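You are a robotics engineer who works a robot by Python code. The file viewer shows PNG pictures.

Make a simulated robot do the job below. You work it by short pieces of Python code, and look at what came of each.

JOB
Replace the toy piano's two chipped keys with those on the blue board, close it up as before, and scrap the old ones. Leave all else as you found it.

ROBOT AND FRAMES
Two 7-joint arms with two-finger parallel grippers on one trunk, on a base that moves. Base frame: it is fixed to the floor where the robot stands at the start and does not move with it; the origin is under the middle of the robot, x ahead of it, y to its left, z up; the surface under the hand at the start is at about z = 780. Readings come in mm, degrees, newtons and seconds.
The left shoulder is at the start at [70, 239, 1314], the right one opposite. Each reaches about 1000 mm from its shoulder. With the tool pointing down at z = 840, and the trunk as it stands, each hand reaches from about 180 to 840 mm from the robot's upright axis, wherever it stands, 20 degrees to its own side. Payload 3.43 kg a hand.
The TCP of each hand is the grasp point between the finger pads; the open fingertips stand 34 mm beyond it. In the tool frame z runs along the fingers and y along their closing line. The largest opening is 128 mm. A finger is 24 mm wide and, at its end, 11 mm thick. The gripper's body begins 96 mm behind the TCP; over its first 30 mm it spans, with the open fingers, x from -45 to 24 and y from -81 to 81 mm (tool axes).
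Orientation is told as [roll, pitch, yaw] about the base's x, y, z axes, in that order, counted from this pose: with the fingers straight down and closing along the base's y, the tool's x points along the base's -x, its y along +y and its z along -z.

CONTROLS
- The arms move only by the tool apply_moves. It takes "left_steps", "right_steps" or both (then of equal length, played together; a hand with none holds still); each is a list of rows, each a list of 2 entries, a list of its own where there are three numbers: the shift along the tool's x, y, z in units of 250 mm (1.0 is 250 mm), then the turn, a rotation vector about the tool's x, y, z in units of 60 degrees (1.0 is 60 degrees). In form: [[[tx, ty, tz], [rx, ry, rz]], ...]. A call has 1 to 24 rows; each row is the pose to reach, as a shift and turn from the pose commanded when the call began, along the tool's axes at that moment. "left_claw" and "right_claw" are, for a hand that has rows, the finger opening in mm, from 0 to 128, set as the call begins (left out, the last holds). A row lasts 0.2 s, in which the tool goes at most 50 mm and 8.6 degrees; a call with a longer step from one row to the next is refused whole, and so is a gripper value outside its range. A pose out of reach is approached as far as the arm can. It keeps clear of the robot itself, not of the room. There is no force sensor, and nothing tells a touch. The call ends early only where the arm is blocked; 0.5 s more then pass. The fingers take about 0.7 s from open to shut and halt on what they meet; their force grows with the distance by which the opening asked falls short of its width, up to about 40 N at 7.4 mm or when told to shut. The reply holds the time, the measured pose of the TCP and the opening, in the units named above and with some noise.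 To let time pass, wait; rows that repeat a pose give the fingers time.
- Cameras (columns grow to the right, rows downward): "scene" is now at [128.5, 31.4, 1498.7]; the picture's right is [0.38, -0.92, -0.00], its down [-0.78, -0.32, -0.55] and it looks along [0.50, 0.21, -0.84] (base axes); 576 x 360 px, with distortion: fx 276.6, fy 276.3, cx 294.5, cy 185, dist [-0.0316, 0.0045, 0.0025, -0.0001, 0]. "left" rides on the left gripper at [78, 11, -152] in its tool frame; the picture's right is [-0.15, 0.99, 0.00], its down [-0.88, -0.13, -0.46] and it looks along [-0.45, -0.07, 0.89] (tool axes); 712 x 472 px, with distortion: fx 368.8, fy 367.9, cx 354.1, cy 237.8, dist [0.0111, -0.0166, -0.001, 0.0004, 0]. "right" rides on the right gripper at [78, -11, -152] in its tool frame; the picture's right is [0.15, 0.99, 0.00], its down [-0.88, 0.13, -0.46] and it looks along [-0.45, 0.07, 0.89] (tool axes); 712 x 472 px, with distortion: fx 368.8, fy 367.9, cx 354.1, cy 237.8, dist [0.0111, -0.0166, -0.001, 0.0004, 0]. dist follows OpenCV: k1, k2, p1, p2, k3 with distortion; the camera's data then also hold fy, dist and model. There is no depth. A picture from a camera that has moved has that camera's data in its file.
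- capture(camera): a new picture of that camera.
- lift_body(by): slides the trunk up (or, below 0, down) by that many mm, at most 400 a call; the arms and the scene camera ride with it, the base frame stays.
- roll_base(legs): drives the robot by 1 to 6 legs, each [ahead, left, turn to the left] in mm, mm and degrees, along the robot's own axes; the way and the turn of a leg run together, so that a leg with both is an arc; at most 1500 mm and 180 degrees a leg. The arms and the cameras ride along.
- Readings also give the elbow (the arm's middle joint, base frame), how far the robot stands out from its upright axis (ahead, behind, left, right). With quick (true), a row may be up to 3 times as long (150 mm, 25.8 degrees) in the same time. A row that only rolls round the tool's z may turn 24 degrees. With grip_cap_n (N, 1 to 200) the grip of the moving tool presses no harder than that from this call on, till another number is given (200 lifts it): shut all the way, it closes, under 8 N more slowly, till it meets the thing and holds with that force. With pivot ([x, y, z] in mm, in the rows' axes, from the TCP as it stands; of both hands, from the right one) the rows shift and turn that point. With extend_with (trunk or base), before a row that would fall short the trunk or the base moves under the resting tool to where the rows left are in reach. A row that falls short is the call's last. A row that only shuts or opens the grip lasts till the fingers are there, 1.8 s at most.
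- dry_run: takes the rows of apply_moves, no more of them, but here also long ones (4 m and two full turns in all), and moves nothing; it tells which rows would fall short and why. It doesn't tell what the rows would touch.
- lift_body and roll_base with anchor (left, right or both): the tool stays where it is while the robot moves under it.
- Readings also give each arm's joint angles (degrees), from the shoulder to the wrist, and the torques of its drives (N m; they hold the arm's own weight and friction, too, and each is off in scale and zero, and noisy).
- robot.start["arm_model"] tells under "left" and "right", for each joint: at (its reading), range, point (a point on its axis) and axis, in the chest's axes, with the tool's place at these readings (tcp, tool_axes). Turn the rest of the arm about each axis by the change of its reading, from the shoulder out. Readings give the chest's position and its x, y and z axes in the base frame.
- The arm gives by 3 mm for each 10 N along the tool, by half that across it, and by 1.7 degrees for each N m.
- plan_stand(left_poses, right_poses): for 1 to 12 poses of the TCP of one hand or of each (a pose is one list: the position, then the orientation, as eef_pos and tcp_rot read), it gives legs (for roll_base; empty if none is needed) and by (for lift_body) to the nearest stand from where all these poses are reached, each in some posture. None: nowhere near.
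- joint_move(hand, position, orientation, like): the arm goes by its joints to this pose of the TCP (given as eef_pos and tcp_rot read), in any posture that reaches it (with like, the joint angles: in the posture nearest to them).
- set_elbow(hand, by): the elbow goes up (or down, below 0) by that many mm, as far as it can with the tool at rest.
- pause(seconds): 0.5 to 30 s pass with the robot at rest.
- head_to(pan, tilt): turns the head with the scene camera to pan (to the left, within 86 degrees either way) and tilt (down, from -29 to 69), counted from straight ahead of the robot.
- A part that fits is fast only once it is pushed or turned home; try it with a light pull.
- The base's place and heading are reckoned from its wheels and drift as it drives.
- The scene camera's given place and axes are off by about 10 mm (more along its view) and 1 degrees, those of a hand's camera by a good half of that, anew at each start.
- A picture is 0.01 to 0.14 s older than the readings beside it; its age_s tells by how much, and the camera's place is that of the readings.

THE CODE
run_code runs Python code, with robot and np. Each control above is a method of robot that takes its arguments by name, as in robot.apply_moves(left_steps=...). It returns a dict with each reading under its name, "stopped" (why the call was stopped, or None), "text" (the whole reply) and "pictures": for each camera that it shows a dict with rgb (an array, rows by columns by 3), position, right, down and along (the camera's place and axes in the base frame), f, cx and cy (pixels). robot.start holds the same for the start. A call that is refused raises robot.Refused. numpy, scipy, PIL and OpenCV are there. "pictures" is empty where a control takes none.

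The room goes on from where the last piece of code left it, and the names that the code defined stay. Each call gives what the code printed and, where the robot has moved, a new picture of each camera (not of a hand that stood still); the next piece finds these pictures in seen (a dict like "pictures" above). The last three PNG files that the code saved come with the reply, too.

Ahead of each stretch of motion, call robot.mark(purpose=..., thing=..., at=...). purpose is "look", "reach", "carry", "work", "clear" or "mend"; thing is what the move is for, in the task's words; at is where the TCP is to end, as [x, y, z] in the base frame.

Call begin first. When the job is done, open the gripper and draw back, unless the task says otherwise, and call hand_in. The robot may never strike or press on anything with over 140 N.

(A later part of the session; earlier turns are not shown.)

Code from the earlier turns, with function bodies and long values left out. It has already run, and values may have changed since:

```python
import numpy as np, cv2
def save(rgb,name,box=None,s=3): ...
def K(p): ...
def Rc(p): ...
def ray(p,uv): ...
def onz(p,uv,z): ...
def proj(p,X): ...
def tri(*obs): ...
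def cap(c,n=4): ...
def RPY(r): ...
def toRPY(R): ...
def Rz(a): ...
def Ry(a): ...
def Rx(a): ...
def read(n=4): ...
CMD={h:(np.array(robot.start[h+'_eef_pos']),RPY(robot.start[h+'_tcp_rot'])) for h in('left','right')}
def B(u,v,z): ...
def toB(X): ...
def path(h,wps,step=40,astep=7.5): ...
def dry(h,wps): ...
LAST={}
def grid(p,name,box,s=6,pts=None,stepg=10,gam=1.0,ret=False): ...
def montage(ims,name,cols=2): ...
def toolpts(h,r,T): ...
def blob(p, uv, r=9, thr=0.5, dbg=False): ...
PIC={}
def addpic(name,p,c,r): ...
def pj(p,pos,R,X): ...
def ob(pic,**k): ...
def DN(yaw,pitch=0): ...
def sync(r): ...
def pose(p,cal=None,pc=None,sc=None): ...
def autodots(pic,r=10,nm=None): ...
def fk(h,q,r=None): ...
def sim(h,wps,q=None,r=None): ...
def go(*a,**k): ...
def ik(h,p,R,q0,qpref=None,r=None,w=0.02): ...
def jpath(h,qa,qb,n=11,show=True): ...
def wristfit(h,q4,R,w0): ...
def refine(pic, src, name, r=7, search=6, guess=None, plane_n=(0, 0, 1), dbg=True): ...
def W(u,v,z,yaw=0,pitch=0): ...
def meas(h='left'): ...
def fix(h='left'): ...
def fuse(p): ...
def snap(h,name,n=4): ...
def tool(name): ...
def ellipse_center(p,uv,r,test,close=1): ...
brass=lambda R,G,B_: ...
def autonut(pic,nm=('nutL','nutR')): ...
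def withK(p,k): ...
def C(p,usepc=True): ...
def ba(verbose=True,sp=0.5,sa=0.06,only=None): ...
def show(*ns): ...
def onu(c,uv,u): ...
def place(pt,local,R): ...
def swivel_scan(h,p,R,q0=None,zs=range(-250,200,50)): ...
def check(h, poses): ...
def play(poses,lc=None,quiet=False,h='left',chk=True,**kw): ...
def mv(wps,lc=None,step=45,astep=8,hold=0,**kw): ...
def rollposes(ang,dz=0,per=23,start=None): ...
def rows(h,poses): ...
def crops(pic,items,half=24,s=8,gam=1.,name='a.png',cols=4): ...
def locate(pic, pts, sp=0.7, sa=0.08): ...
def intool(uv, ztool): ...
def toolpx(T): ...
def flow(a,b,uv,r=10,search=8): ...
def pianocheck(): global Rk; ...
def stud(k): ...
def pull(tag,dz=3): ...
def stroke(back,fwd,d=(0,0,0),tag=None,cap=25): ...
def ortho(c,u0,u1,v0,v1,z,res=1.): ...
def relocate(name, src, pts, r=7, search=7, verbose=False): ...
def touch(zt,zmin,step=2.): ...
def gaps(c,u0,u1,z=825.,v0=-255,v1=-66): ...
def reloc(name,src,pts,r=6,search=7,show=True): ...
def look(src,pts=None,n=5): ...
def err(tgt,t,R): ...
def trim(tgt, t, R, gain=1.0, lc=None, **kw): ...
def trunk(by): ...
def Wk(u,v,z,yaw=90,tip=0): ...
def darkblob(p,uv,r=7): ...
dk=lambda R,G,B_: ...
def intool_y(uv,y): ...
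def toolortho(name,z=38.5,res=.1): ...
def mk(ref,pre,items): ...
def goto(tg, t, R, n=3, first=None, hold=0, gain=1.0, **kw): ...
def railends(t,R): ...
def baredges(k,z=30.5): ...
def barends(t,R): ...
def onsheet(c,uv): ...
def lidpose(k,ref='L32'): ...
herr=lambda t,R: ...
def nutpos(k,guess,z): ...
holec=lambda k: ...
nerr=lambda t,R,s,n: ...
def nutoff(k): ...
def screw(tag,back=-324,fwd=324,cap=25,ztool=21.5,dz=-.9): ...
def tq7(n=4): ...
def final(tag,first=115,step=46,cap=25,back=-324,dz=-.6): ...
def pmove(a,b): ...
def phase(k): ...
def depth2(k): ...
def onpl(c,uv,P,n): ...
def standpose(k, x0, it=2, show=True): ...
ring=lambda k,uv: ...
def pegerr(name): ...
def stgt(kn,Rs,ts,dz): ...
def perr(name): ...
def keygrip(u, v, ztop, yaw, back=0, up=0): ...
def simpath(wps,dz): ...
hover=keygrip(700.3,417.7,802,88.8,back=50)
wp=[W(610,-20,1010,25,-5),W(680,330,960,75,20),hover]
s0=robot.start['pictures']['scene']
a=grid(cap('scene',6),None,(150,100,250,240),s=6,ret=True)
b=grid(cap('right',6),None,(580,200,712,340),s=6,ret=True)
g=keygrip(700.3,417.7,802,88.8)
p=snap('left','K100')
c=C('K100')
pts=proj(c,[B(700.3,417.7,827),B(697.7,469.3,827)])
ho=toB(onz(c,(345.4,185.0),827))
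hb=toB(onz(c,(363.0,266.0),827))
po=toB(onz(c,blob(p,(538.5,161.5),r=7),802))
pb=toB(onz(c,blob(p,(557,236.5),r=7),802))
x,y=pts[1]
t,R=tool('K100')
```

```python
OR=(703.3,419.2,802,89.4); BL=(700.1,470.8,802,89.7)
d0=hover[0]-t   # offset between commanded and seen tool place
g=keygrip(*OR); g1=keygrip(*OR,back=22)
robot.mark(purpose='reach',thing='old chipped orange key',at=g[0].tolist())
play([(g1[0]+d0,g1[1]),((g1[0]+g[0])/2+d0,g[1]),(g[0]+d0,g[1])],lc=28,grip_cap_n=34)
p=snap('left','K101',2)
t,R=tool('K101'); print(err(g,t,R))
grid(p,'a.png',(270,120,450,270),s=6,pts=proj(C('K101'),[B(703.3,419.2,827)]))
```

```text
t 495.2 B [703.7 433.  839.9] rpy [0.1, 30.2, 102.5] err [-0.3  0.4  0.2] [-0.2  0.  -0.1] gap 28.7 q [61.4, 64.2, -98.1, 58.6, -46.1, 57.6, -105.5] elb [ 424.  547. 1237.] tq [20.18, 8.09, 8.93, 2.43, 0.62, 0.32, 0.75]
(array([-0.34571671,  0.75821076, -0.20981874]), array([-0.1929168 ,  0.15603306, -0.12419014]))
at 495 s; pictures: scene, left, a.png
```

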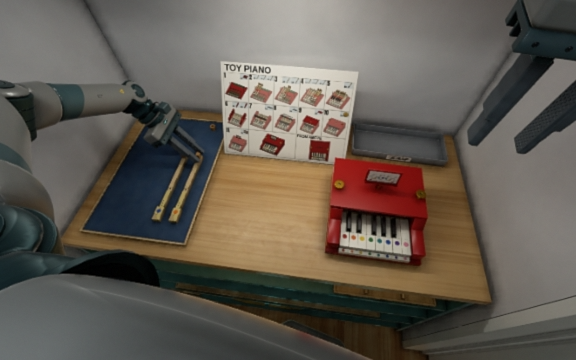

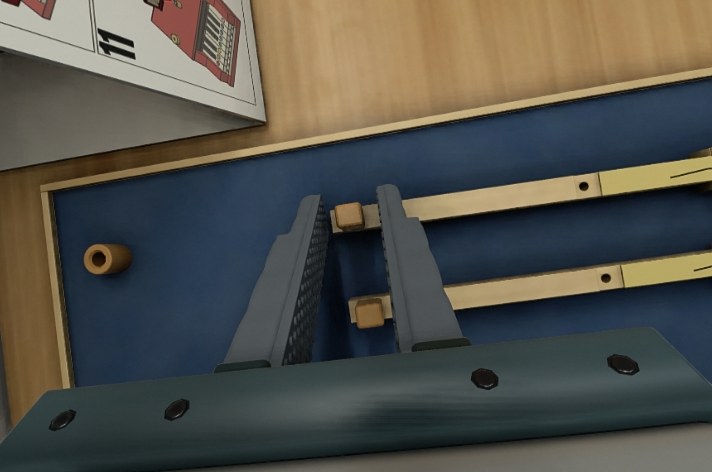

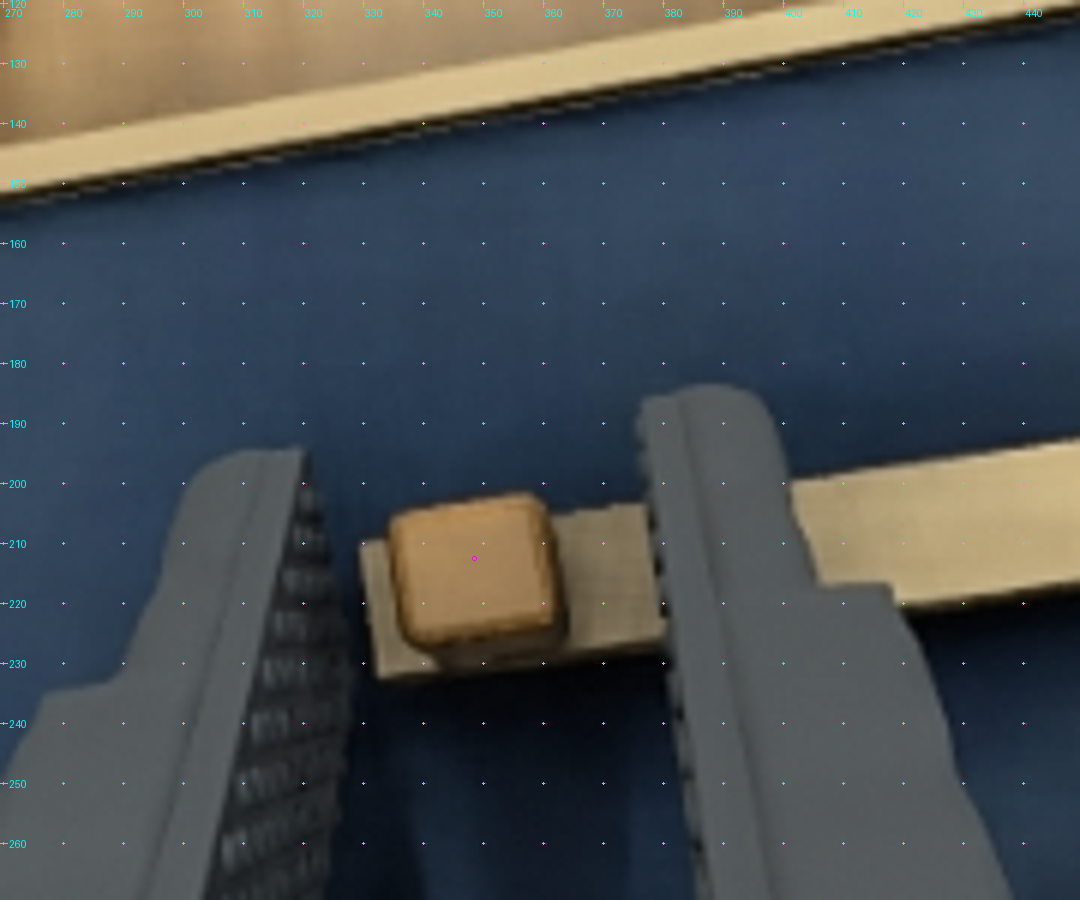

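```python
play([CMD['left']],lc=0,grip_cap_n=35,chk=False)
print(LAST['left_finger_gap'])
assert 10<LAST['left_finger_gap']<16
T1=(862,-153,797,178.7)
robot.mark(purpose='carry',thing='old chipped orange key to the scrap tray',at=keygrip(*T1)[0].tolist())
l1=keygrip(*OR,up=25); l2=keygrip(705,412,802,92,up=75)
mv([l1,l2],step=30)
p=snap('left','K102',2)
c=C('K102'); t,R=tool('K102')
# expected key points if held rigidly
t0,R0=tool('K101')
KP=(np.array([B(703.3,419.2,827),B(575.4,420.4,802)])-t0)@R0
pts=proj(c,t+KP@R.T); print(pts)
grid(p,'a.png',(280,130,712,280),s=3,pts=pts,stepg=20)
wp=[keygrip(750,330,797,150,0,130),keygrip(753,200,797,178,0,130),keygrip(753,-120,797,178.7,0,130),keygrip(800,-150,797,178.7,0,125),keygrip(*T1,0,70)]
sim('left',wp)
```

```text
t 496.6 B [703.8 432.8 840.2] rpy [0.2, 30.3, 102.5] err [-0.2  0.3  0.5] [-0.3  0.1 -0.1] gap 12.8 q [61.4, 64.2, -97.9, 58.5, -46.0, 57.7, -105.6] elb [ 423.  550. 1239.] tq [19.48, 8.08, 8.09, 2.69, 0.67, 0.08, 0.73]
12.8
t 498.4 B [703.3 425.  916.2] rpy [0.1, 30.1, 104.8] err [-1.2 -0.2  1.3] [-0.1  0.1 -0.4] gap 12.8 q [69.2, 71.0, -97.8, 71.1, -52.8, 58.5, -93.0] elb [ 398.  574. 1281.] tq [19.4, 6.4, 10.17, 3.6, 0.72, 0.1, 0.82]
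[[348.59298305 212.52061974]
 [585.15179463 184.2735514 ]]
left elbow v extreme 593.0 worst swivel 597.0 miss 0.0 dist 728.0 q end [  73.    1.  -98.   47. -127.   60.   72.]
at 498 s; pictures: scene, left, a.png
```

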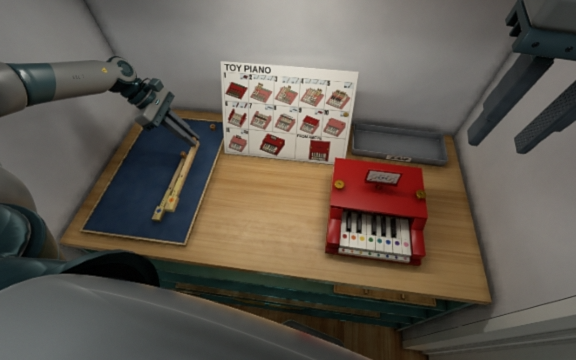

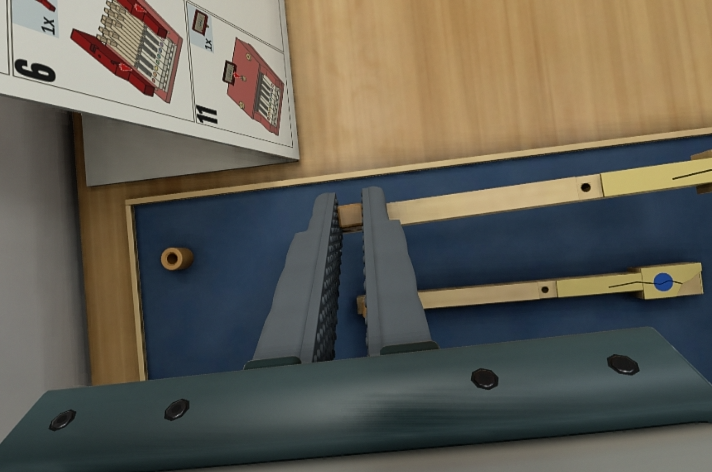

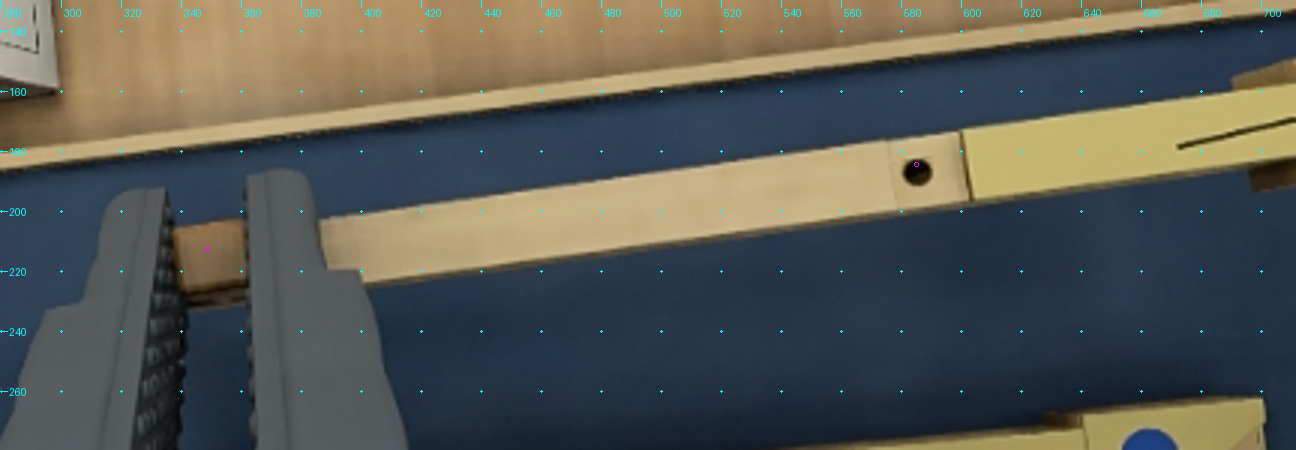

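```python
mv(wp,step=42,astep=7)
p=snap('left','K103',3)
c=C('K103'); t,R=tool('K103'); print(err(wp[-1],t,R))
rim=[B(804,-96,818),B(927,-98,818),B(796,-409,818),B(920,-412,818)]
grid(p,'a.png',(0,0,712,472),s=2,pts=proj(c,rim),stepg=50)
rr=cap('right',3); save(rr['rgb'],'r.png',s=1.7)
```

```text
t 505.2 B [ 847.6 -156.8  905. ] rpy [0.1, 29.9, -168.3] err [-1.1 -4.1  0.1] [-0.1  0.1 -0.1] gap 12.8 q [72.8, 2.3, -97.3, 49.8, -128.5, 61.1, 73.6] elb [ 549.  119. 1218.] tq [32.11, -4.25, 9.08, 4.82, -0.33, -0.25, 0.68]
(array([-1.26650417, -4.26036869,  0.12120094]), array([-0.14824667,  0.08269786, -0.11231904]))
at 505 s; pictures: scene, left, a.png, r.png
```

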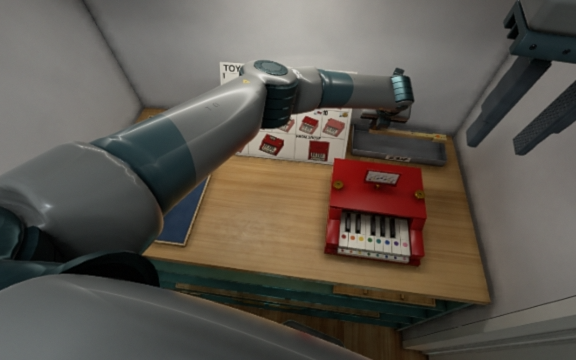

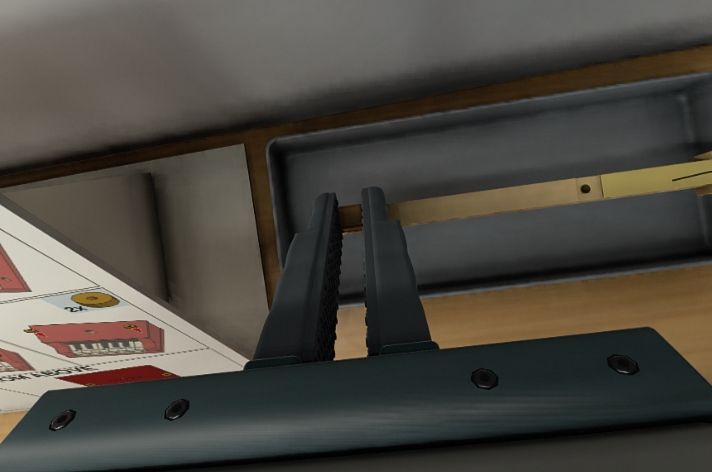

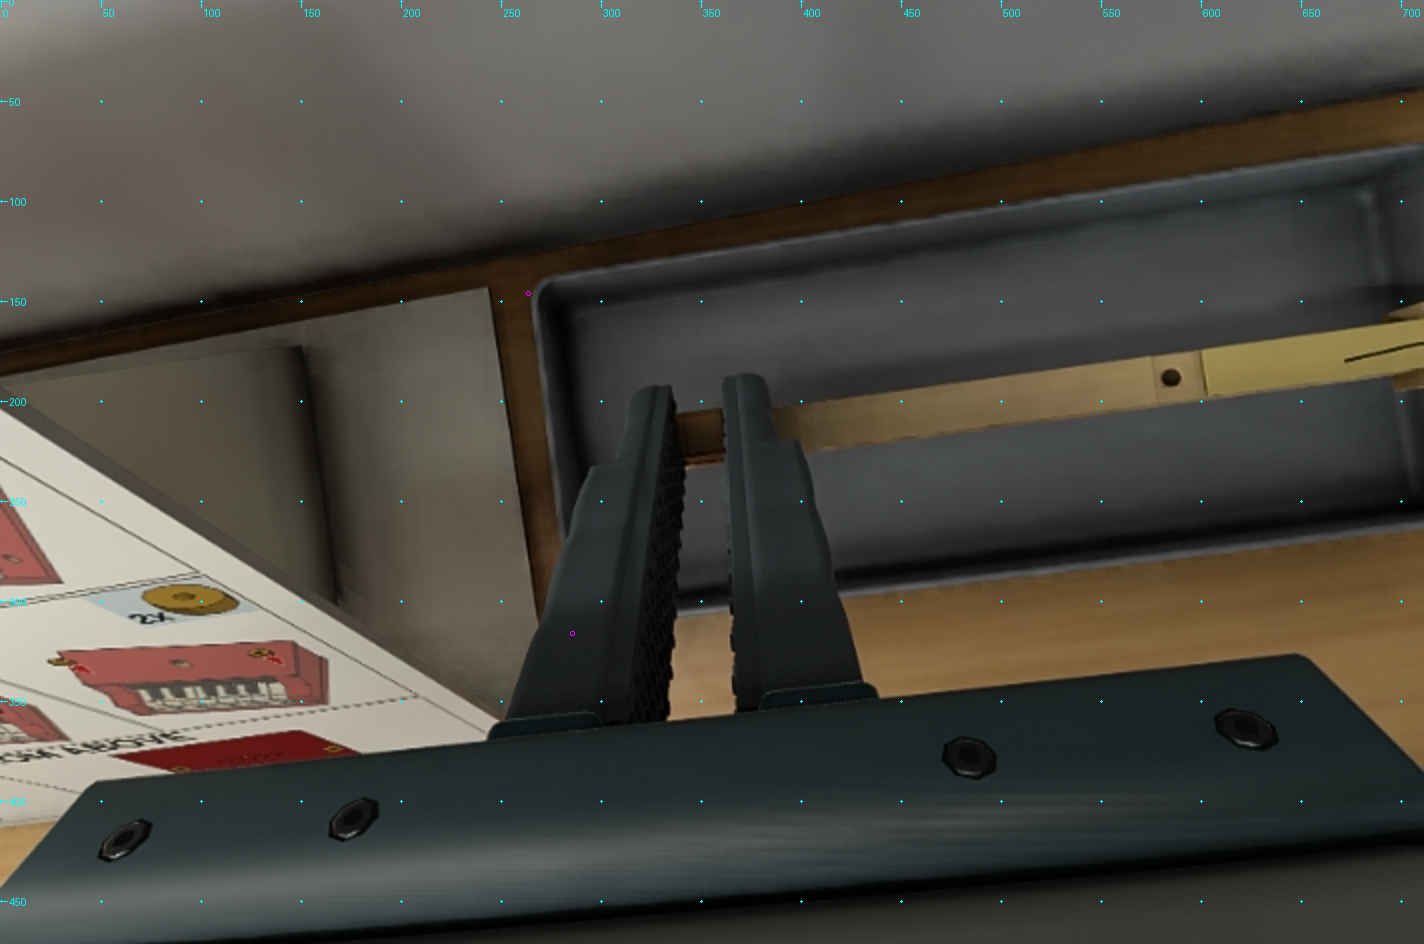

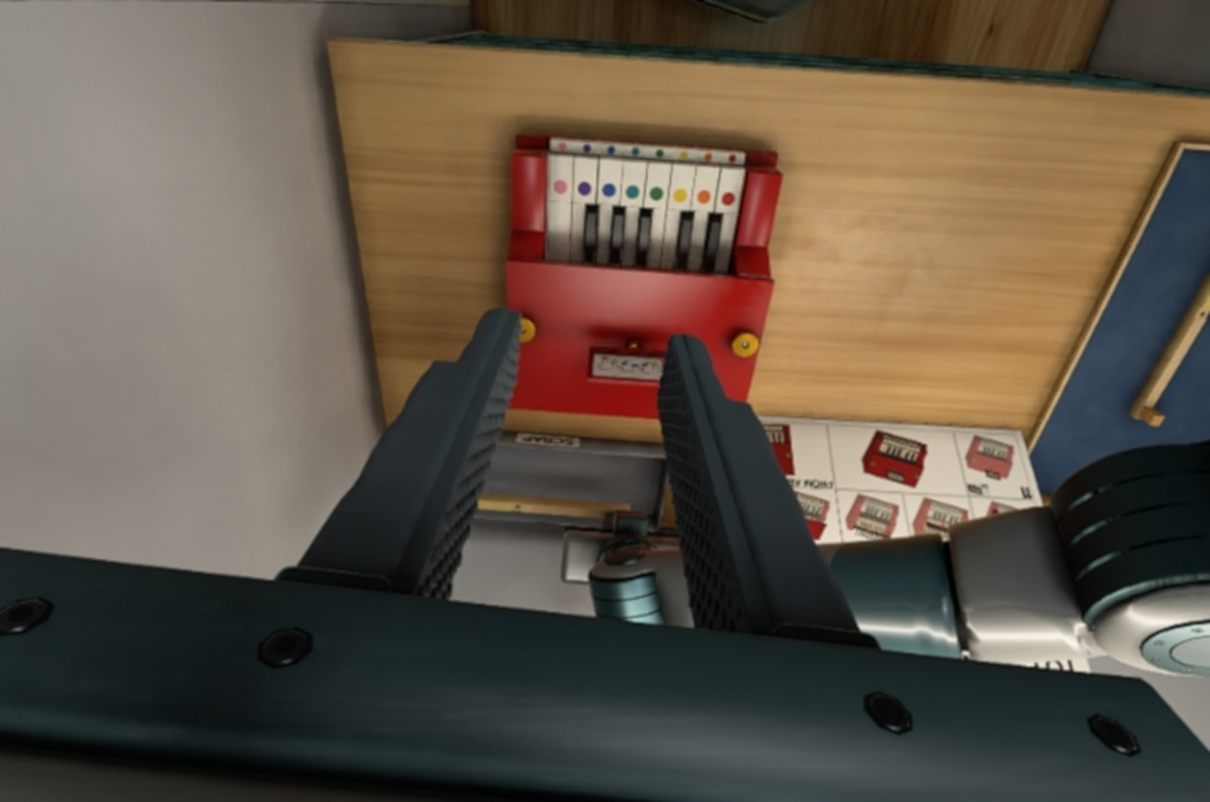

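```python
p=snap('left','K104',8); c=C('K104'); t,R=tool('K104'); print(err(wp[-1],t,R))
cc=dict(c); cc['rgb']=(255*(p['rgb']/255.)**0.6).astype(np.uint8)
for uv in [(268,145),(275,137),(290,152),(683,92),(703,248),(700,72),(700,264),(340,305),(440,294),(711,200),(690,170),(245,143),(268,300)]:
    print(uv,toB(onz(c,uv,818)).round(1),toB(onz(c,uv,781)).round(1))
a=grid(cc,None,(230,110,380,330),s=4,ret=True,stepg=20); b=grid(cc,None,(562,60,712,280),s=4,ret=True,stepg=20)
montage([a,b],'m.png')
print(toB(t+KP@R.T)) if False else None
print([toB(x).round(1) for x in t+KP@R.T])
print(blob(p,(585,188),r=8))
```

```text
(array([-1.26650417, -4.26036869,  0.12120094]), array([-0.14824667,  0.08269786, -0.11231904]))
(268, 145) [ 927.5 -101.2  818. ] [940.  -91.2 781. ]
(275, 137) [ 932.4 -107.1  818. ] [945.5 -98.  781. ]
(290, 152) [ 919.7 -116.3  818. ] [ 931.  -108.5  781. ]
(683, 92) [ 913.5 -385.1  818. ] [ 923.9 -415.8  781. ]
(703, 248) [ 808.8 -378.3  818. ] [ 804.2 -408.1  781. ]
(700, 72) [ 925.  -398.7  818. ] [ 937.1 -431.4  781. ]
(700, 264) [ 798.8 -374.5  818. ] [ 792.7 -403.8  781. ]
(340, 305) [ 806.4 -135.3  818. ] [ 801.4 -130.2  781. ]
(440, 294) [ 804.  -204.9  818. ] [ 798.7 -209.8  781. ]
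(711, 200) [ 839.2 -389.1  818. ] [ 839.  -420.5  781. ]
(690, 170) [ 861.  -379.5  818. ] [ 863.9 -409.5  781. ]
(245, 143) [931.9 -84.6 818. ] [945.  -72.3 781. ]
(268, 300) [817.2 -84.8 818. ] [813.8 -72.5 781. ]
[array([ 861.4, -156.9,  892.3]), array([ 858.6, -284.8,  867.3])]
[584.923985   188.61948367]
at 505 s; pictures: m.png
```

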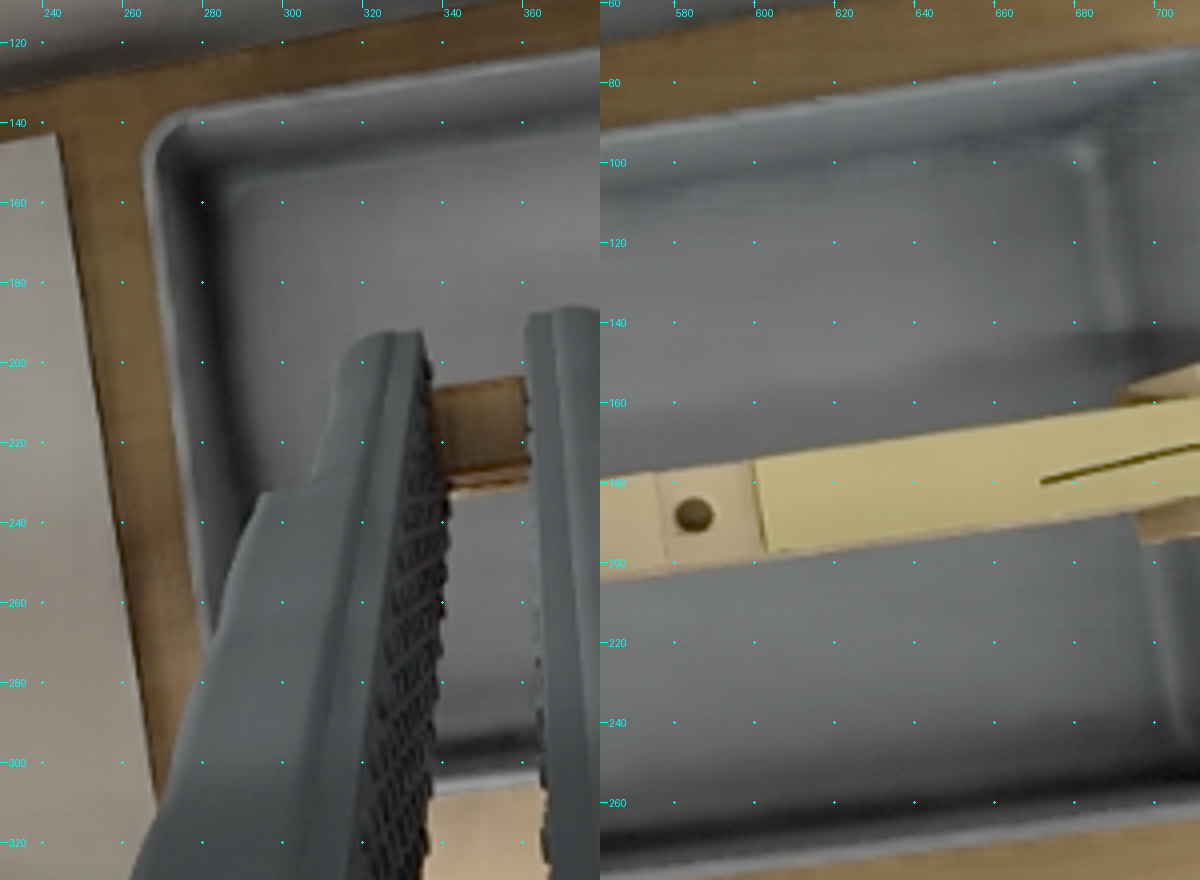

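```python
trunk(-68)
p=snap('left','K105',4); c=C('K105'); t,R=tool('K105')
print([toB(x).round(1) for x in t+KP@R.T], blob(p,(585,188),r=8))
grid(p,'a.png',(0,0,712,472),s=2,stepg=50,gam=0.6)
```

```text
trunk -68 t 506.6 stopped None chest dz -69.0 B [ 848.6 -155.4  838.7] tq [32.14, -4.73, 8.82, 3.9, -0.12, -0.2, 0.61] travel [-758.0, 182.0]
[array([ 862.5, -155.6,  825.5]), array([ 859.5, -283.5,  800.5])] [585.03786216 188.68053117]
at 507 s; pictures: scene, right, left, a.png
```

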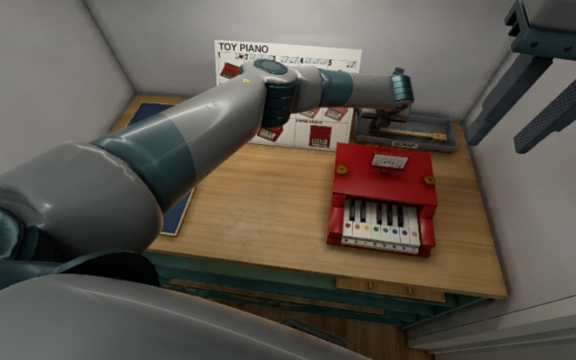

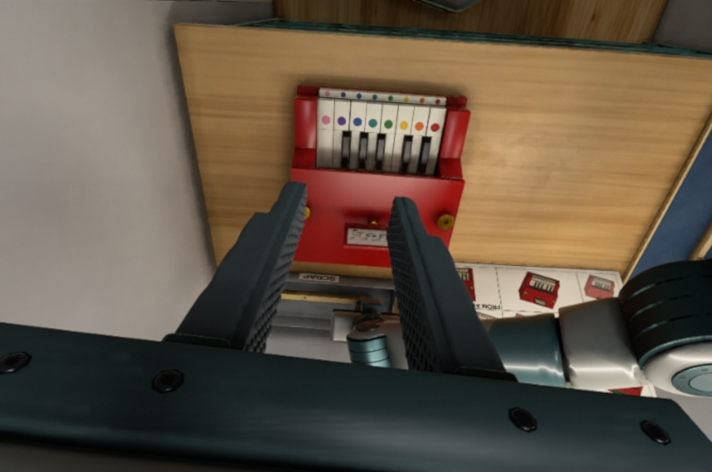

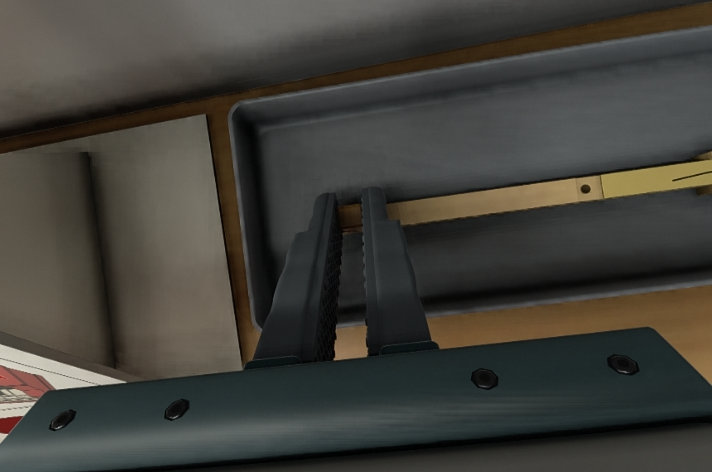

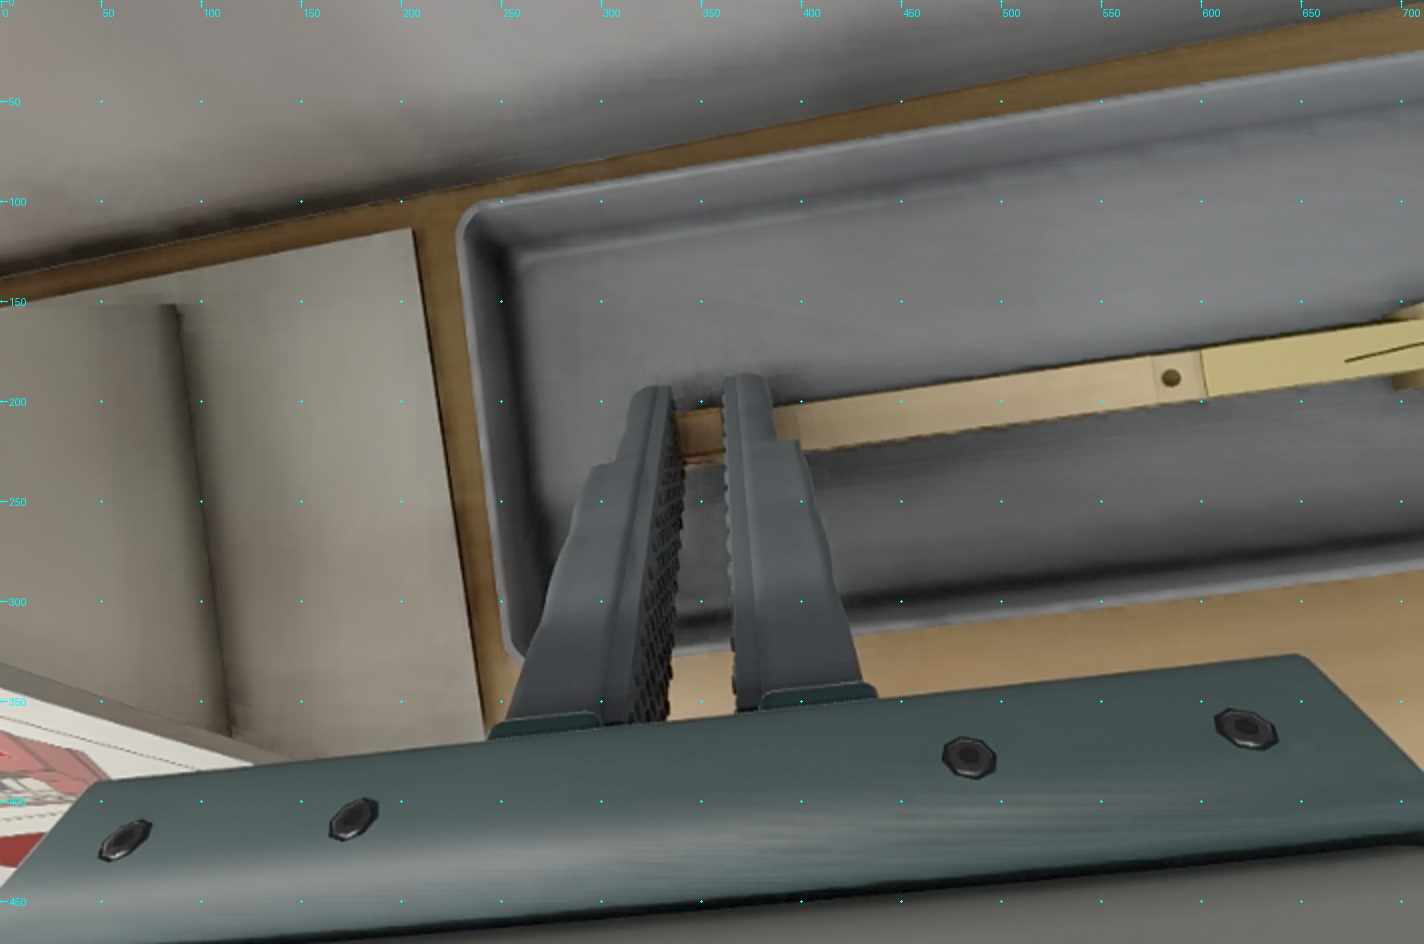

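```python
pp,RR=CMD['left']
play([(pp+[0,0,-3.5],RR)],chk=False)
p=snap('left','K106',3); t,R=tool('K106'); print([toB(x).round(1) for x in t+KP@R.T], blob(p,(585,188),r=8))
robot.mark(purpose='clear',thing='old chipped orange key in the scrap tray',at=keygrip(800,-153,797,178.7,0,100)[0].tolist())
play([CMD['left']],lc=28,chk=False)
p=snap('left','K107',3); c=C('K107'); uv=blob(p,(583,188),r=8); print(uv, toB(onz(c,uv,797)))
grid(p,'a.png',(280,130,712,280),s=3,stepg=20,gam=0.6)
hoverB=keygrip(*BL,back=50)
wpb=[keygrip(862,-153,797,178.7,45,0),keygrip(800,-150,797,178.7,0,110),keygrip(755,-110,797,178.7,0,125),keygrip(755,150,797,170,0,125),keygrip(715,400,802,115,0,110),hoverB]
sim('left',wpb)
```

```text
t 507.3 B [ 848.1 -154.6  836.1] rpy [0.2, 30.1, -168.3] err [-0.6 -1.9  2.7] [-0.1 -0.1 -0.2] gap 12.8 q [72.9, 2.1, -97.7, 49.3, -128.3, 60.6, 73.5] elb [ 553.  119. 1147.] tq [28.08, -4.1, 7.04, 4.08, 0.25, -0.13, 0.65]
[array([ 861.9, -155. ,  823.6]), array([ 859.1, -282.9,  798.7])] [585.03083554 188.74392131]
t 507.8 B [ 846.8 -154.9  834.3] rpy [0.2, 30.0, -168.2] err [-1.9 -2.2  0.9] [-0.2 -0.  -0.1] gap 27.6 q [72.8, 2.1, -97.7, 49.2, -128.4, 60.6, 73.6] elb [ 553.  116. 1148.] tq [29.49, -4.18, 8.26, 4.25, 0.02, -0.18, 0.57]
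[587.12439024 187.38841463] [ 856.79858259 -284.010461    797.        ]
left elbow v extreme 608.0 worst swivel 610.0 miss 0.0 dist 712.0 q end [  74.   72. -102.   58.  -47.   70. -106.]
at 508 s; pictures: scene, left, a.png
```

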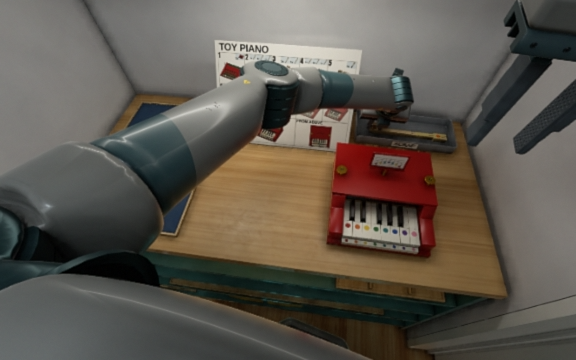

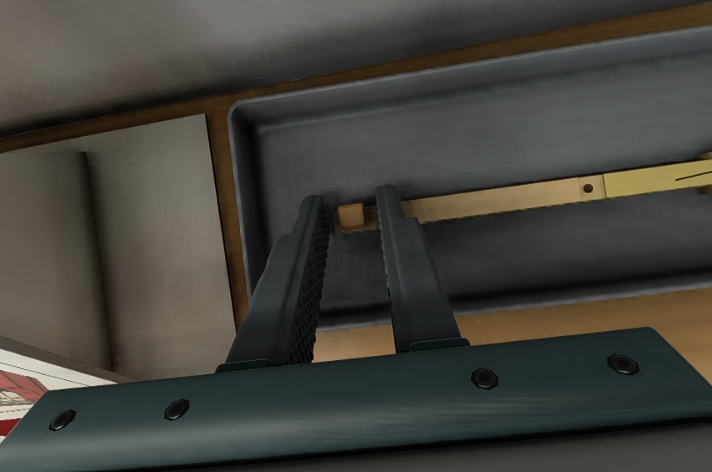

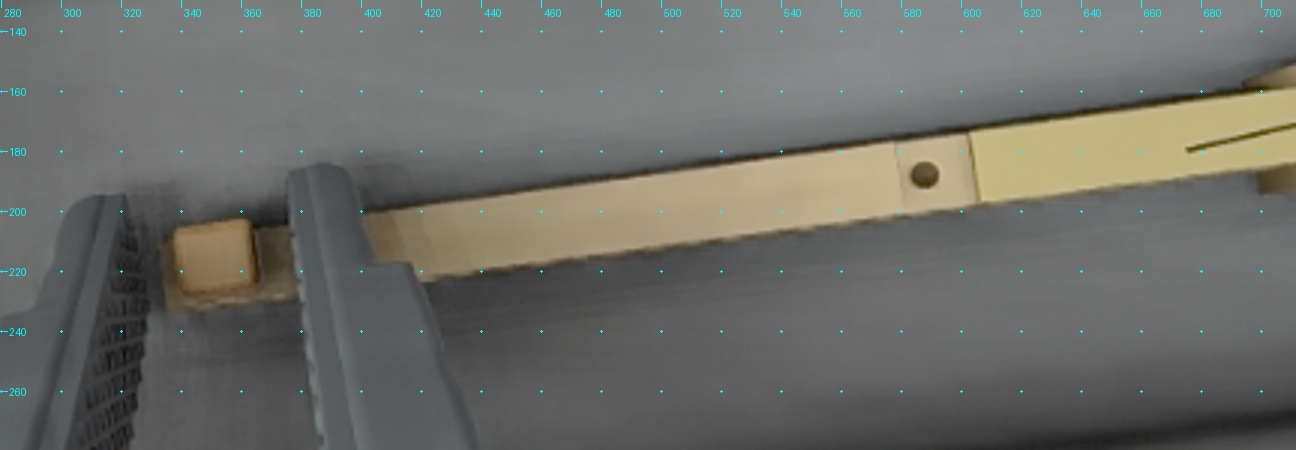

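```python
mv(wpb[:1],step=25,quiet=True)
robot.mark(purpose='reach',thing='old chipped blue key',at=keygrip(*BL)[0].tolist())
mv(wpb[1:],step=45,astep=8)
p=snap('left','K108',4); c=C('K108'); t,R=tool('K108'); print(err(hoverB,t,R))
pts=proj(c,[B(BL[0],BL[1],827),B(572.3,471.4,802)]); print(pts)
x,y=pts[0]
grid(p,'b.png',(x-60,y-50,x+60,y+50),s=8,pts=pts)
pb=toB(onz(c,blob(p,pts[1],r=8),802)); print(pb)
```

```text
t 515.3 B [697.2 507.9 881.7] rpy [0.1, 30.0, 102.8] err [-3.1 -1.1 -1.6] [-0.   0.1 -0.1] gap 27.9 q [71.8, 73.2, -98.4, 60.2, -49.1, 69.4, -104.6] elb [ 387.  585. 1226.] tq [18.51, 5.75, 9.66, 3.07, 0.61, 0.12, 0.66]
(array([-3.79307669, -1.1105598 , -0.97641009]), array([-0.004932  ,  0.15976229, -0.08841545]))
[[344.58657718 183.32205856]
 [538.96863433 162.10106807]]
[572.06462123 470.98624303 802.        ]
at 515 s; pictures: scene, left, b.png
```

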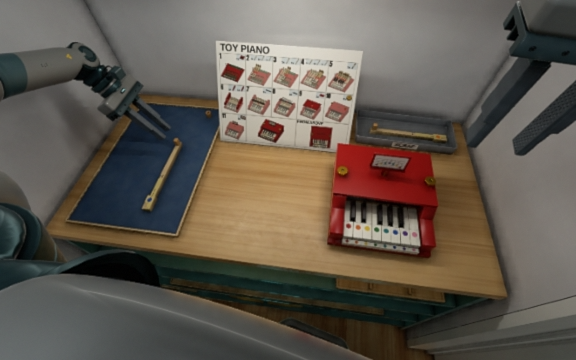

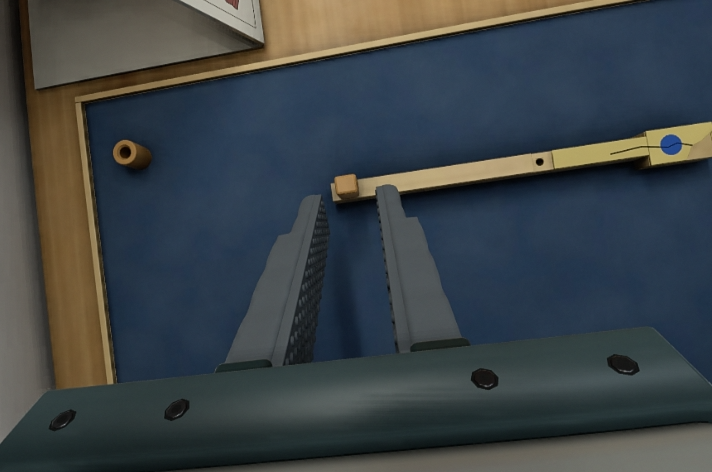

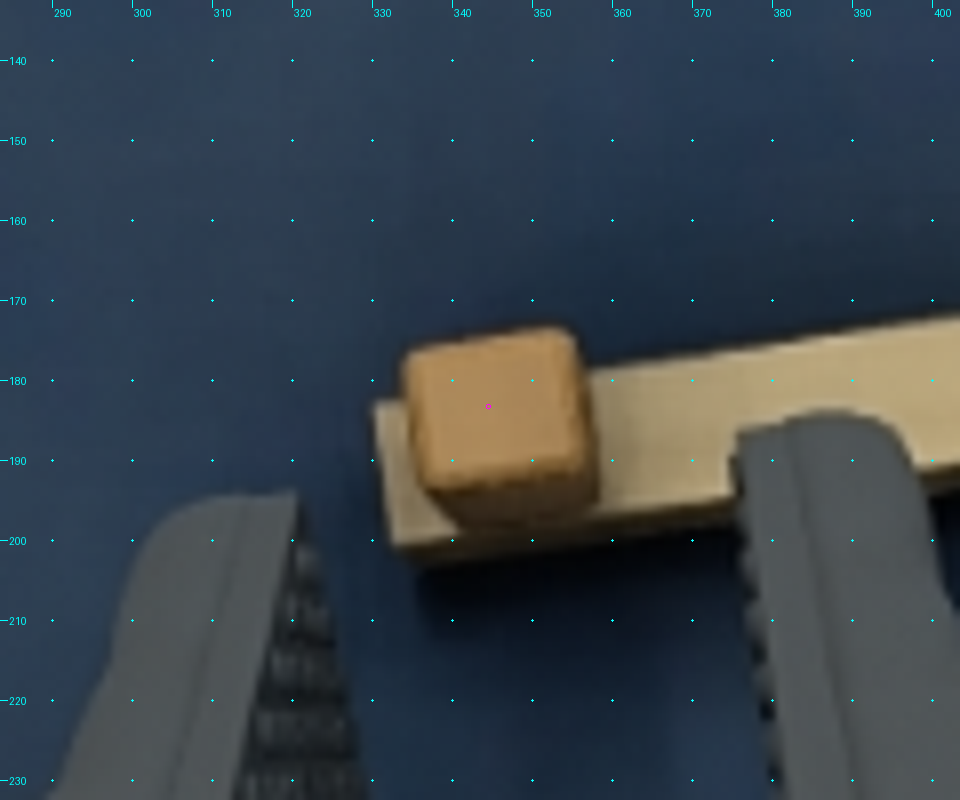

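```python
d0=hoverB[0]-t
BL=(699.9,470.5,802,89.7)
g=keygrip(*BL); g1=keygrip(*BL,back=22)
play([(g1[0]+d0,g1[1]),((g1[0]+g[0])/2+d0,g[1]),(g[0]+d0,g[1])])
p=snap('left','K109',2); t0,R0=tool('K109'); e=err(g,t0,R0); print(e)
grid(p,'b.png',(270,150,450,270),s=5,pts=proj(C('K109'),[B(BL[0],BL[1],827)]))
assert np.abs(e[0]).max()<2.5
play([CMD['left']],lc=0,grip_cap_n=35,chk=False)
assert 10<LAST['left_finger_gap']<16
T2=(829,-153,797,178.7)
robot.mark(purpose='carry',thing='old chipped blue key to the scrap tray',at=keygrip(*T2)[0].tolist())
l1=keygrip(*BL,up=25); l2=keygrip(702,460,802,93,up=75)
mv([(l1[0]+d0,l1[1]),(l2[0]+d0,l2[1])],step=30)
p=snap('left','K110',2); c=C('K110'); t,R=tool('K110')
KP=(np.array([B(BL[0],BL[1],827),B(572.1,471.0,802)])-t0)@R0
pts=proj(c,t+KP@R.T); print(pts, blob(p,pts[1],r=8))
grid(p,'a.png',(280,130,712,280),s=3,pts=pts,stepg=20)
wp=[keygrip(748,340,797,148,0,130),keygrip(753,200,797,178,0,130),keygrip(753,-110,797,178.7,0,130),keygrip(795,-148,797,178.7,0,115),keygrip(*T2,0,50)]
sim('left',wp+[keygrip(*T2)])
```

```text
t 517.2 B [700.2 484.7 840.9] rpy [0.1, 30.0, 102.8] err [-3.6 -0.1 -0. ] [-0.   0.1 -0.1] gap 27.9 q [67.4, 70.1, -98.1, 59.5, -47.7, 64.7, -105.3] elb [ 403.  571. 1209.] tq [18.73, 7.24, 9.06, 2.39, 0.72, 0.27, 0.77]
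(array([0.53535612, 0.3244803 , 1.18165239]), array([ 0.0214371 ,  0.100457  , -0.10597224]))
t 518.3 B [700.9 483.9 841.5] rpy [0.2, 30.1, 102.7] err [-2.8 -0.9  0.6] [-0.1  0.1 -0.2] gap 12.7 q [67.4, 70.1, -98.1, 59.4, -47.6, 64.9, -105.3] elb [ 403.  571. 1209.] tq [17.71, 8.42, 8.79, 3.24, 0.75, 0.1, 0.78]
t 519.4 B [703.1 473.8 914.2] rpy [0.1, 30.2, 106.1] err [-2.  -0.6 -1.7] [-0.2  0.  -0.1] gap 12.7 q [74.7, 75.7, -96.2, 69.9, -53.7, 66.8, -92.8] elb [ 375.  593. 1242.] tq [17.3, 4.2, 11.07, 3.72, 0.9, 0.05, 0.63]
[[350.70209782 213.27619083]
 [585.57114041 184.97846819]] [584.16458733 186.87955854]
left elbow v extreme 609.0 worst swivel 611.0 miss 0.0 dist 705.0 q end [  73.    4.  -99.   57. -130.   63.   80.]
at 519 s; pictures: scene, left, b.png, a.png
```

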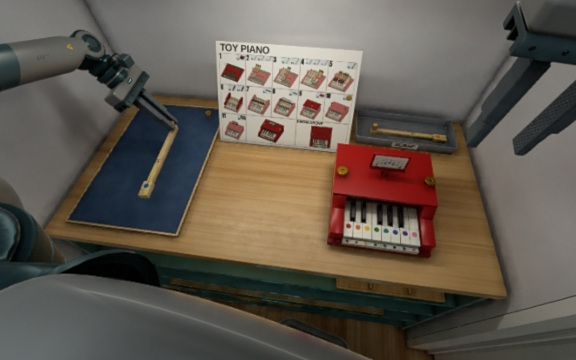

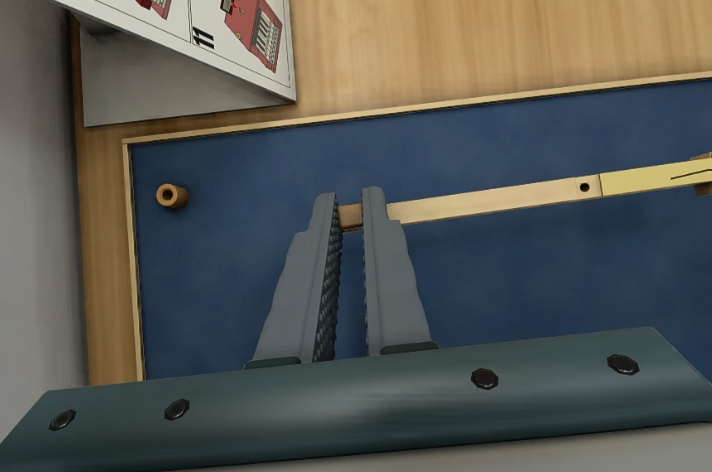

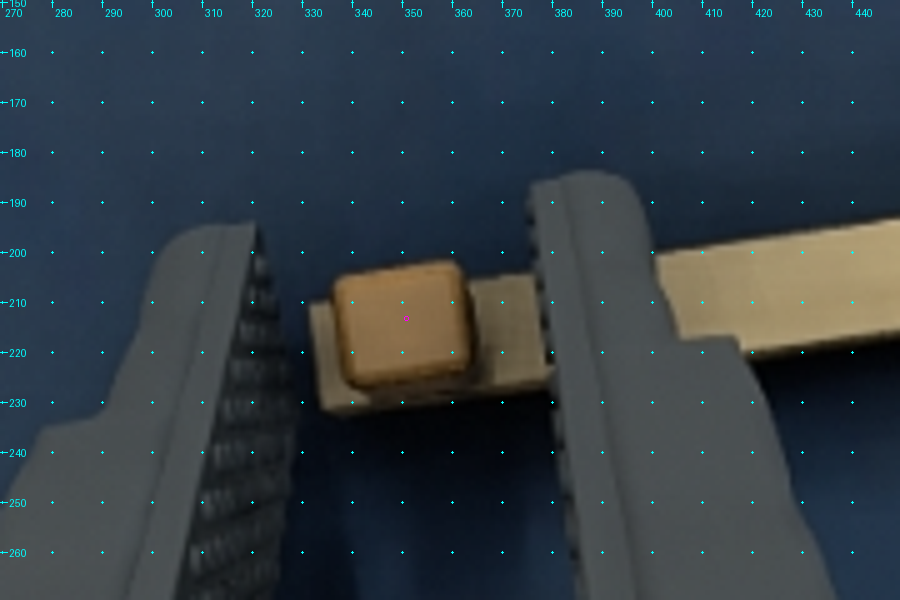

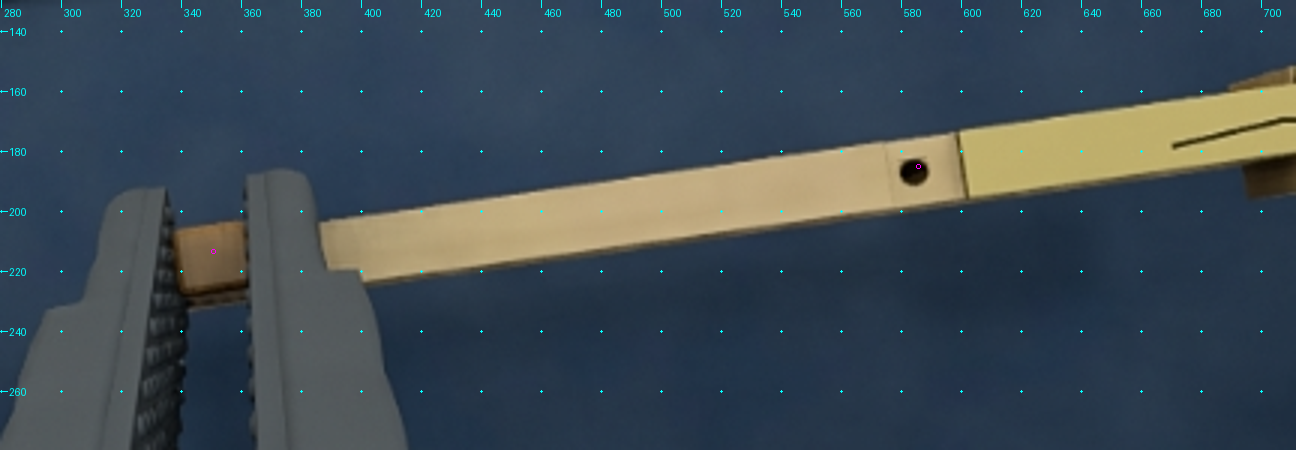

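```python
T2=(833.5,-152,797,178.0)
wp=[keygrip(748,340,797,148,0,130),keygrip(753,200,797,178,0,130),keygrip(753,-110,797,178,0,130),keygrip(797,-147,797,178,0,115),keygrip(*T2,0,50)]
mv(wp,step=42,astep=7)
p=snap('left','K111',6); c=C('K111'); t,R=tool('K111'); print(err(wp[-1],t,R))
hm=toB(t+R@KP[0]); uv=blob(p,(584,187),r=8); pv=toB(onz(c,uv,toB(t+R@KP[1])[2])); print(hm,pv,'head end',hm+(pv-hm)*237.5/128)
cc=dict(c); cc['rgb']=(255*(p['rgb']/255.)**0.6).astype(np.uint8)
grid(cc,'a.png',(0,0,712,472),s=2,stepg=50)
o=ortho(cc,780,950,-420,-60,818,0.3); save(o,'o.png',s=1)
```

```text
t 526.5 B [ 818.7 -152.7  883.9] rpy [0.2, 29.9, -168.9] err [-1.6 -1.2 -1. ] [-0.2  0.1 -0.1] gap 12.7 q [77.7, 7.1, -99.5, 64.5, -127.3, 67.0, 80.7] elb [ 567.  151. 1180.] tq [31.78, -4.02, 10.31, 4.17, -0.31, -0.16, 0.68]
(array([-1.63308829, -0.80472315, -1.52867427]), array([-0.17104071,  0.10725341, -0.06084401]))
[ 832.15569009 -153.35638474  869.27132532] [ 826.23158666 -279.87983311  844.43618817] head end [ 821.1637013  -388.11668934  823.19050443]
at 527 s; pictures: scene, left, a.png, o.png
```

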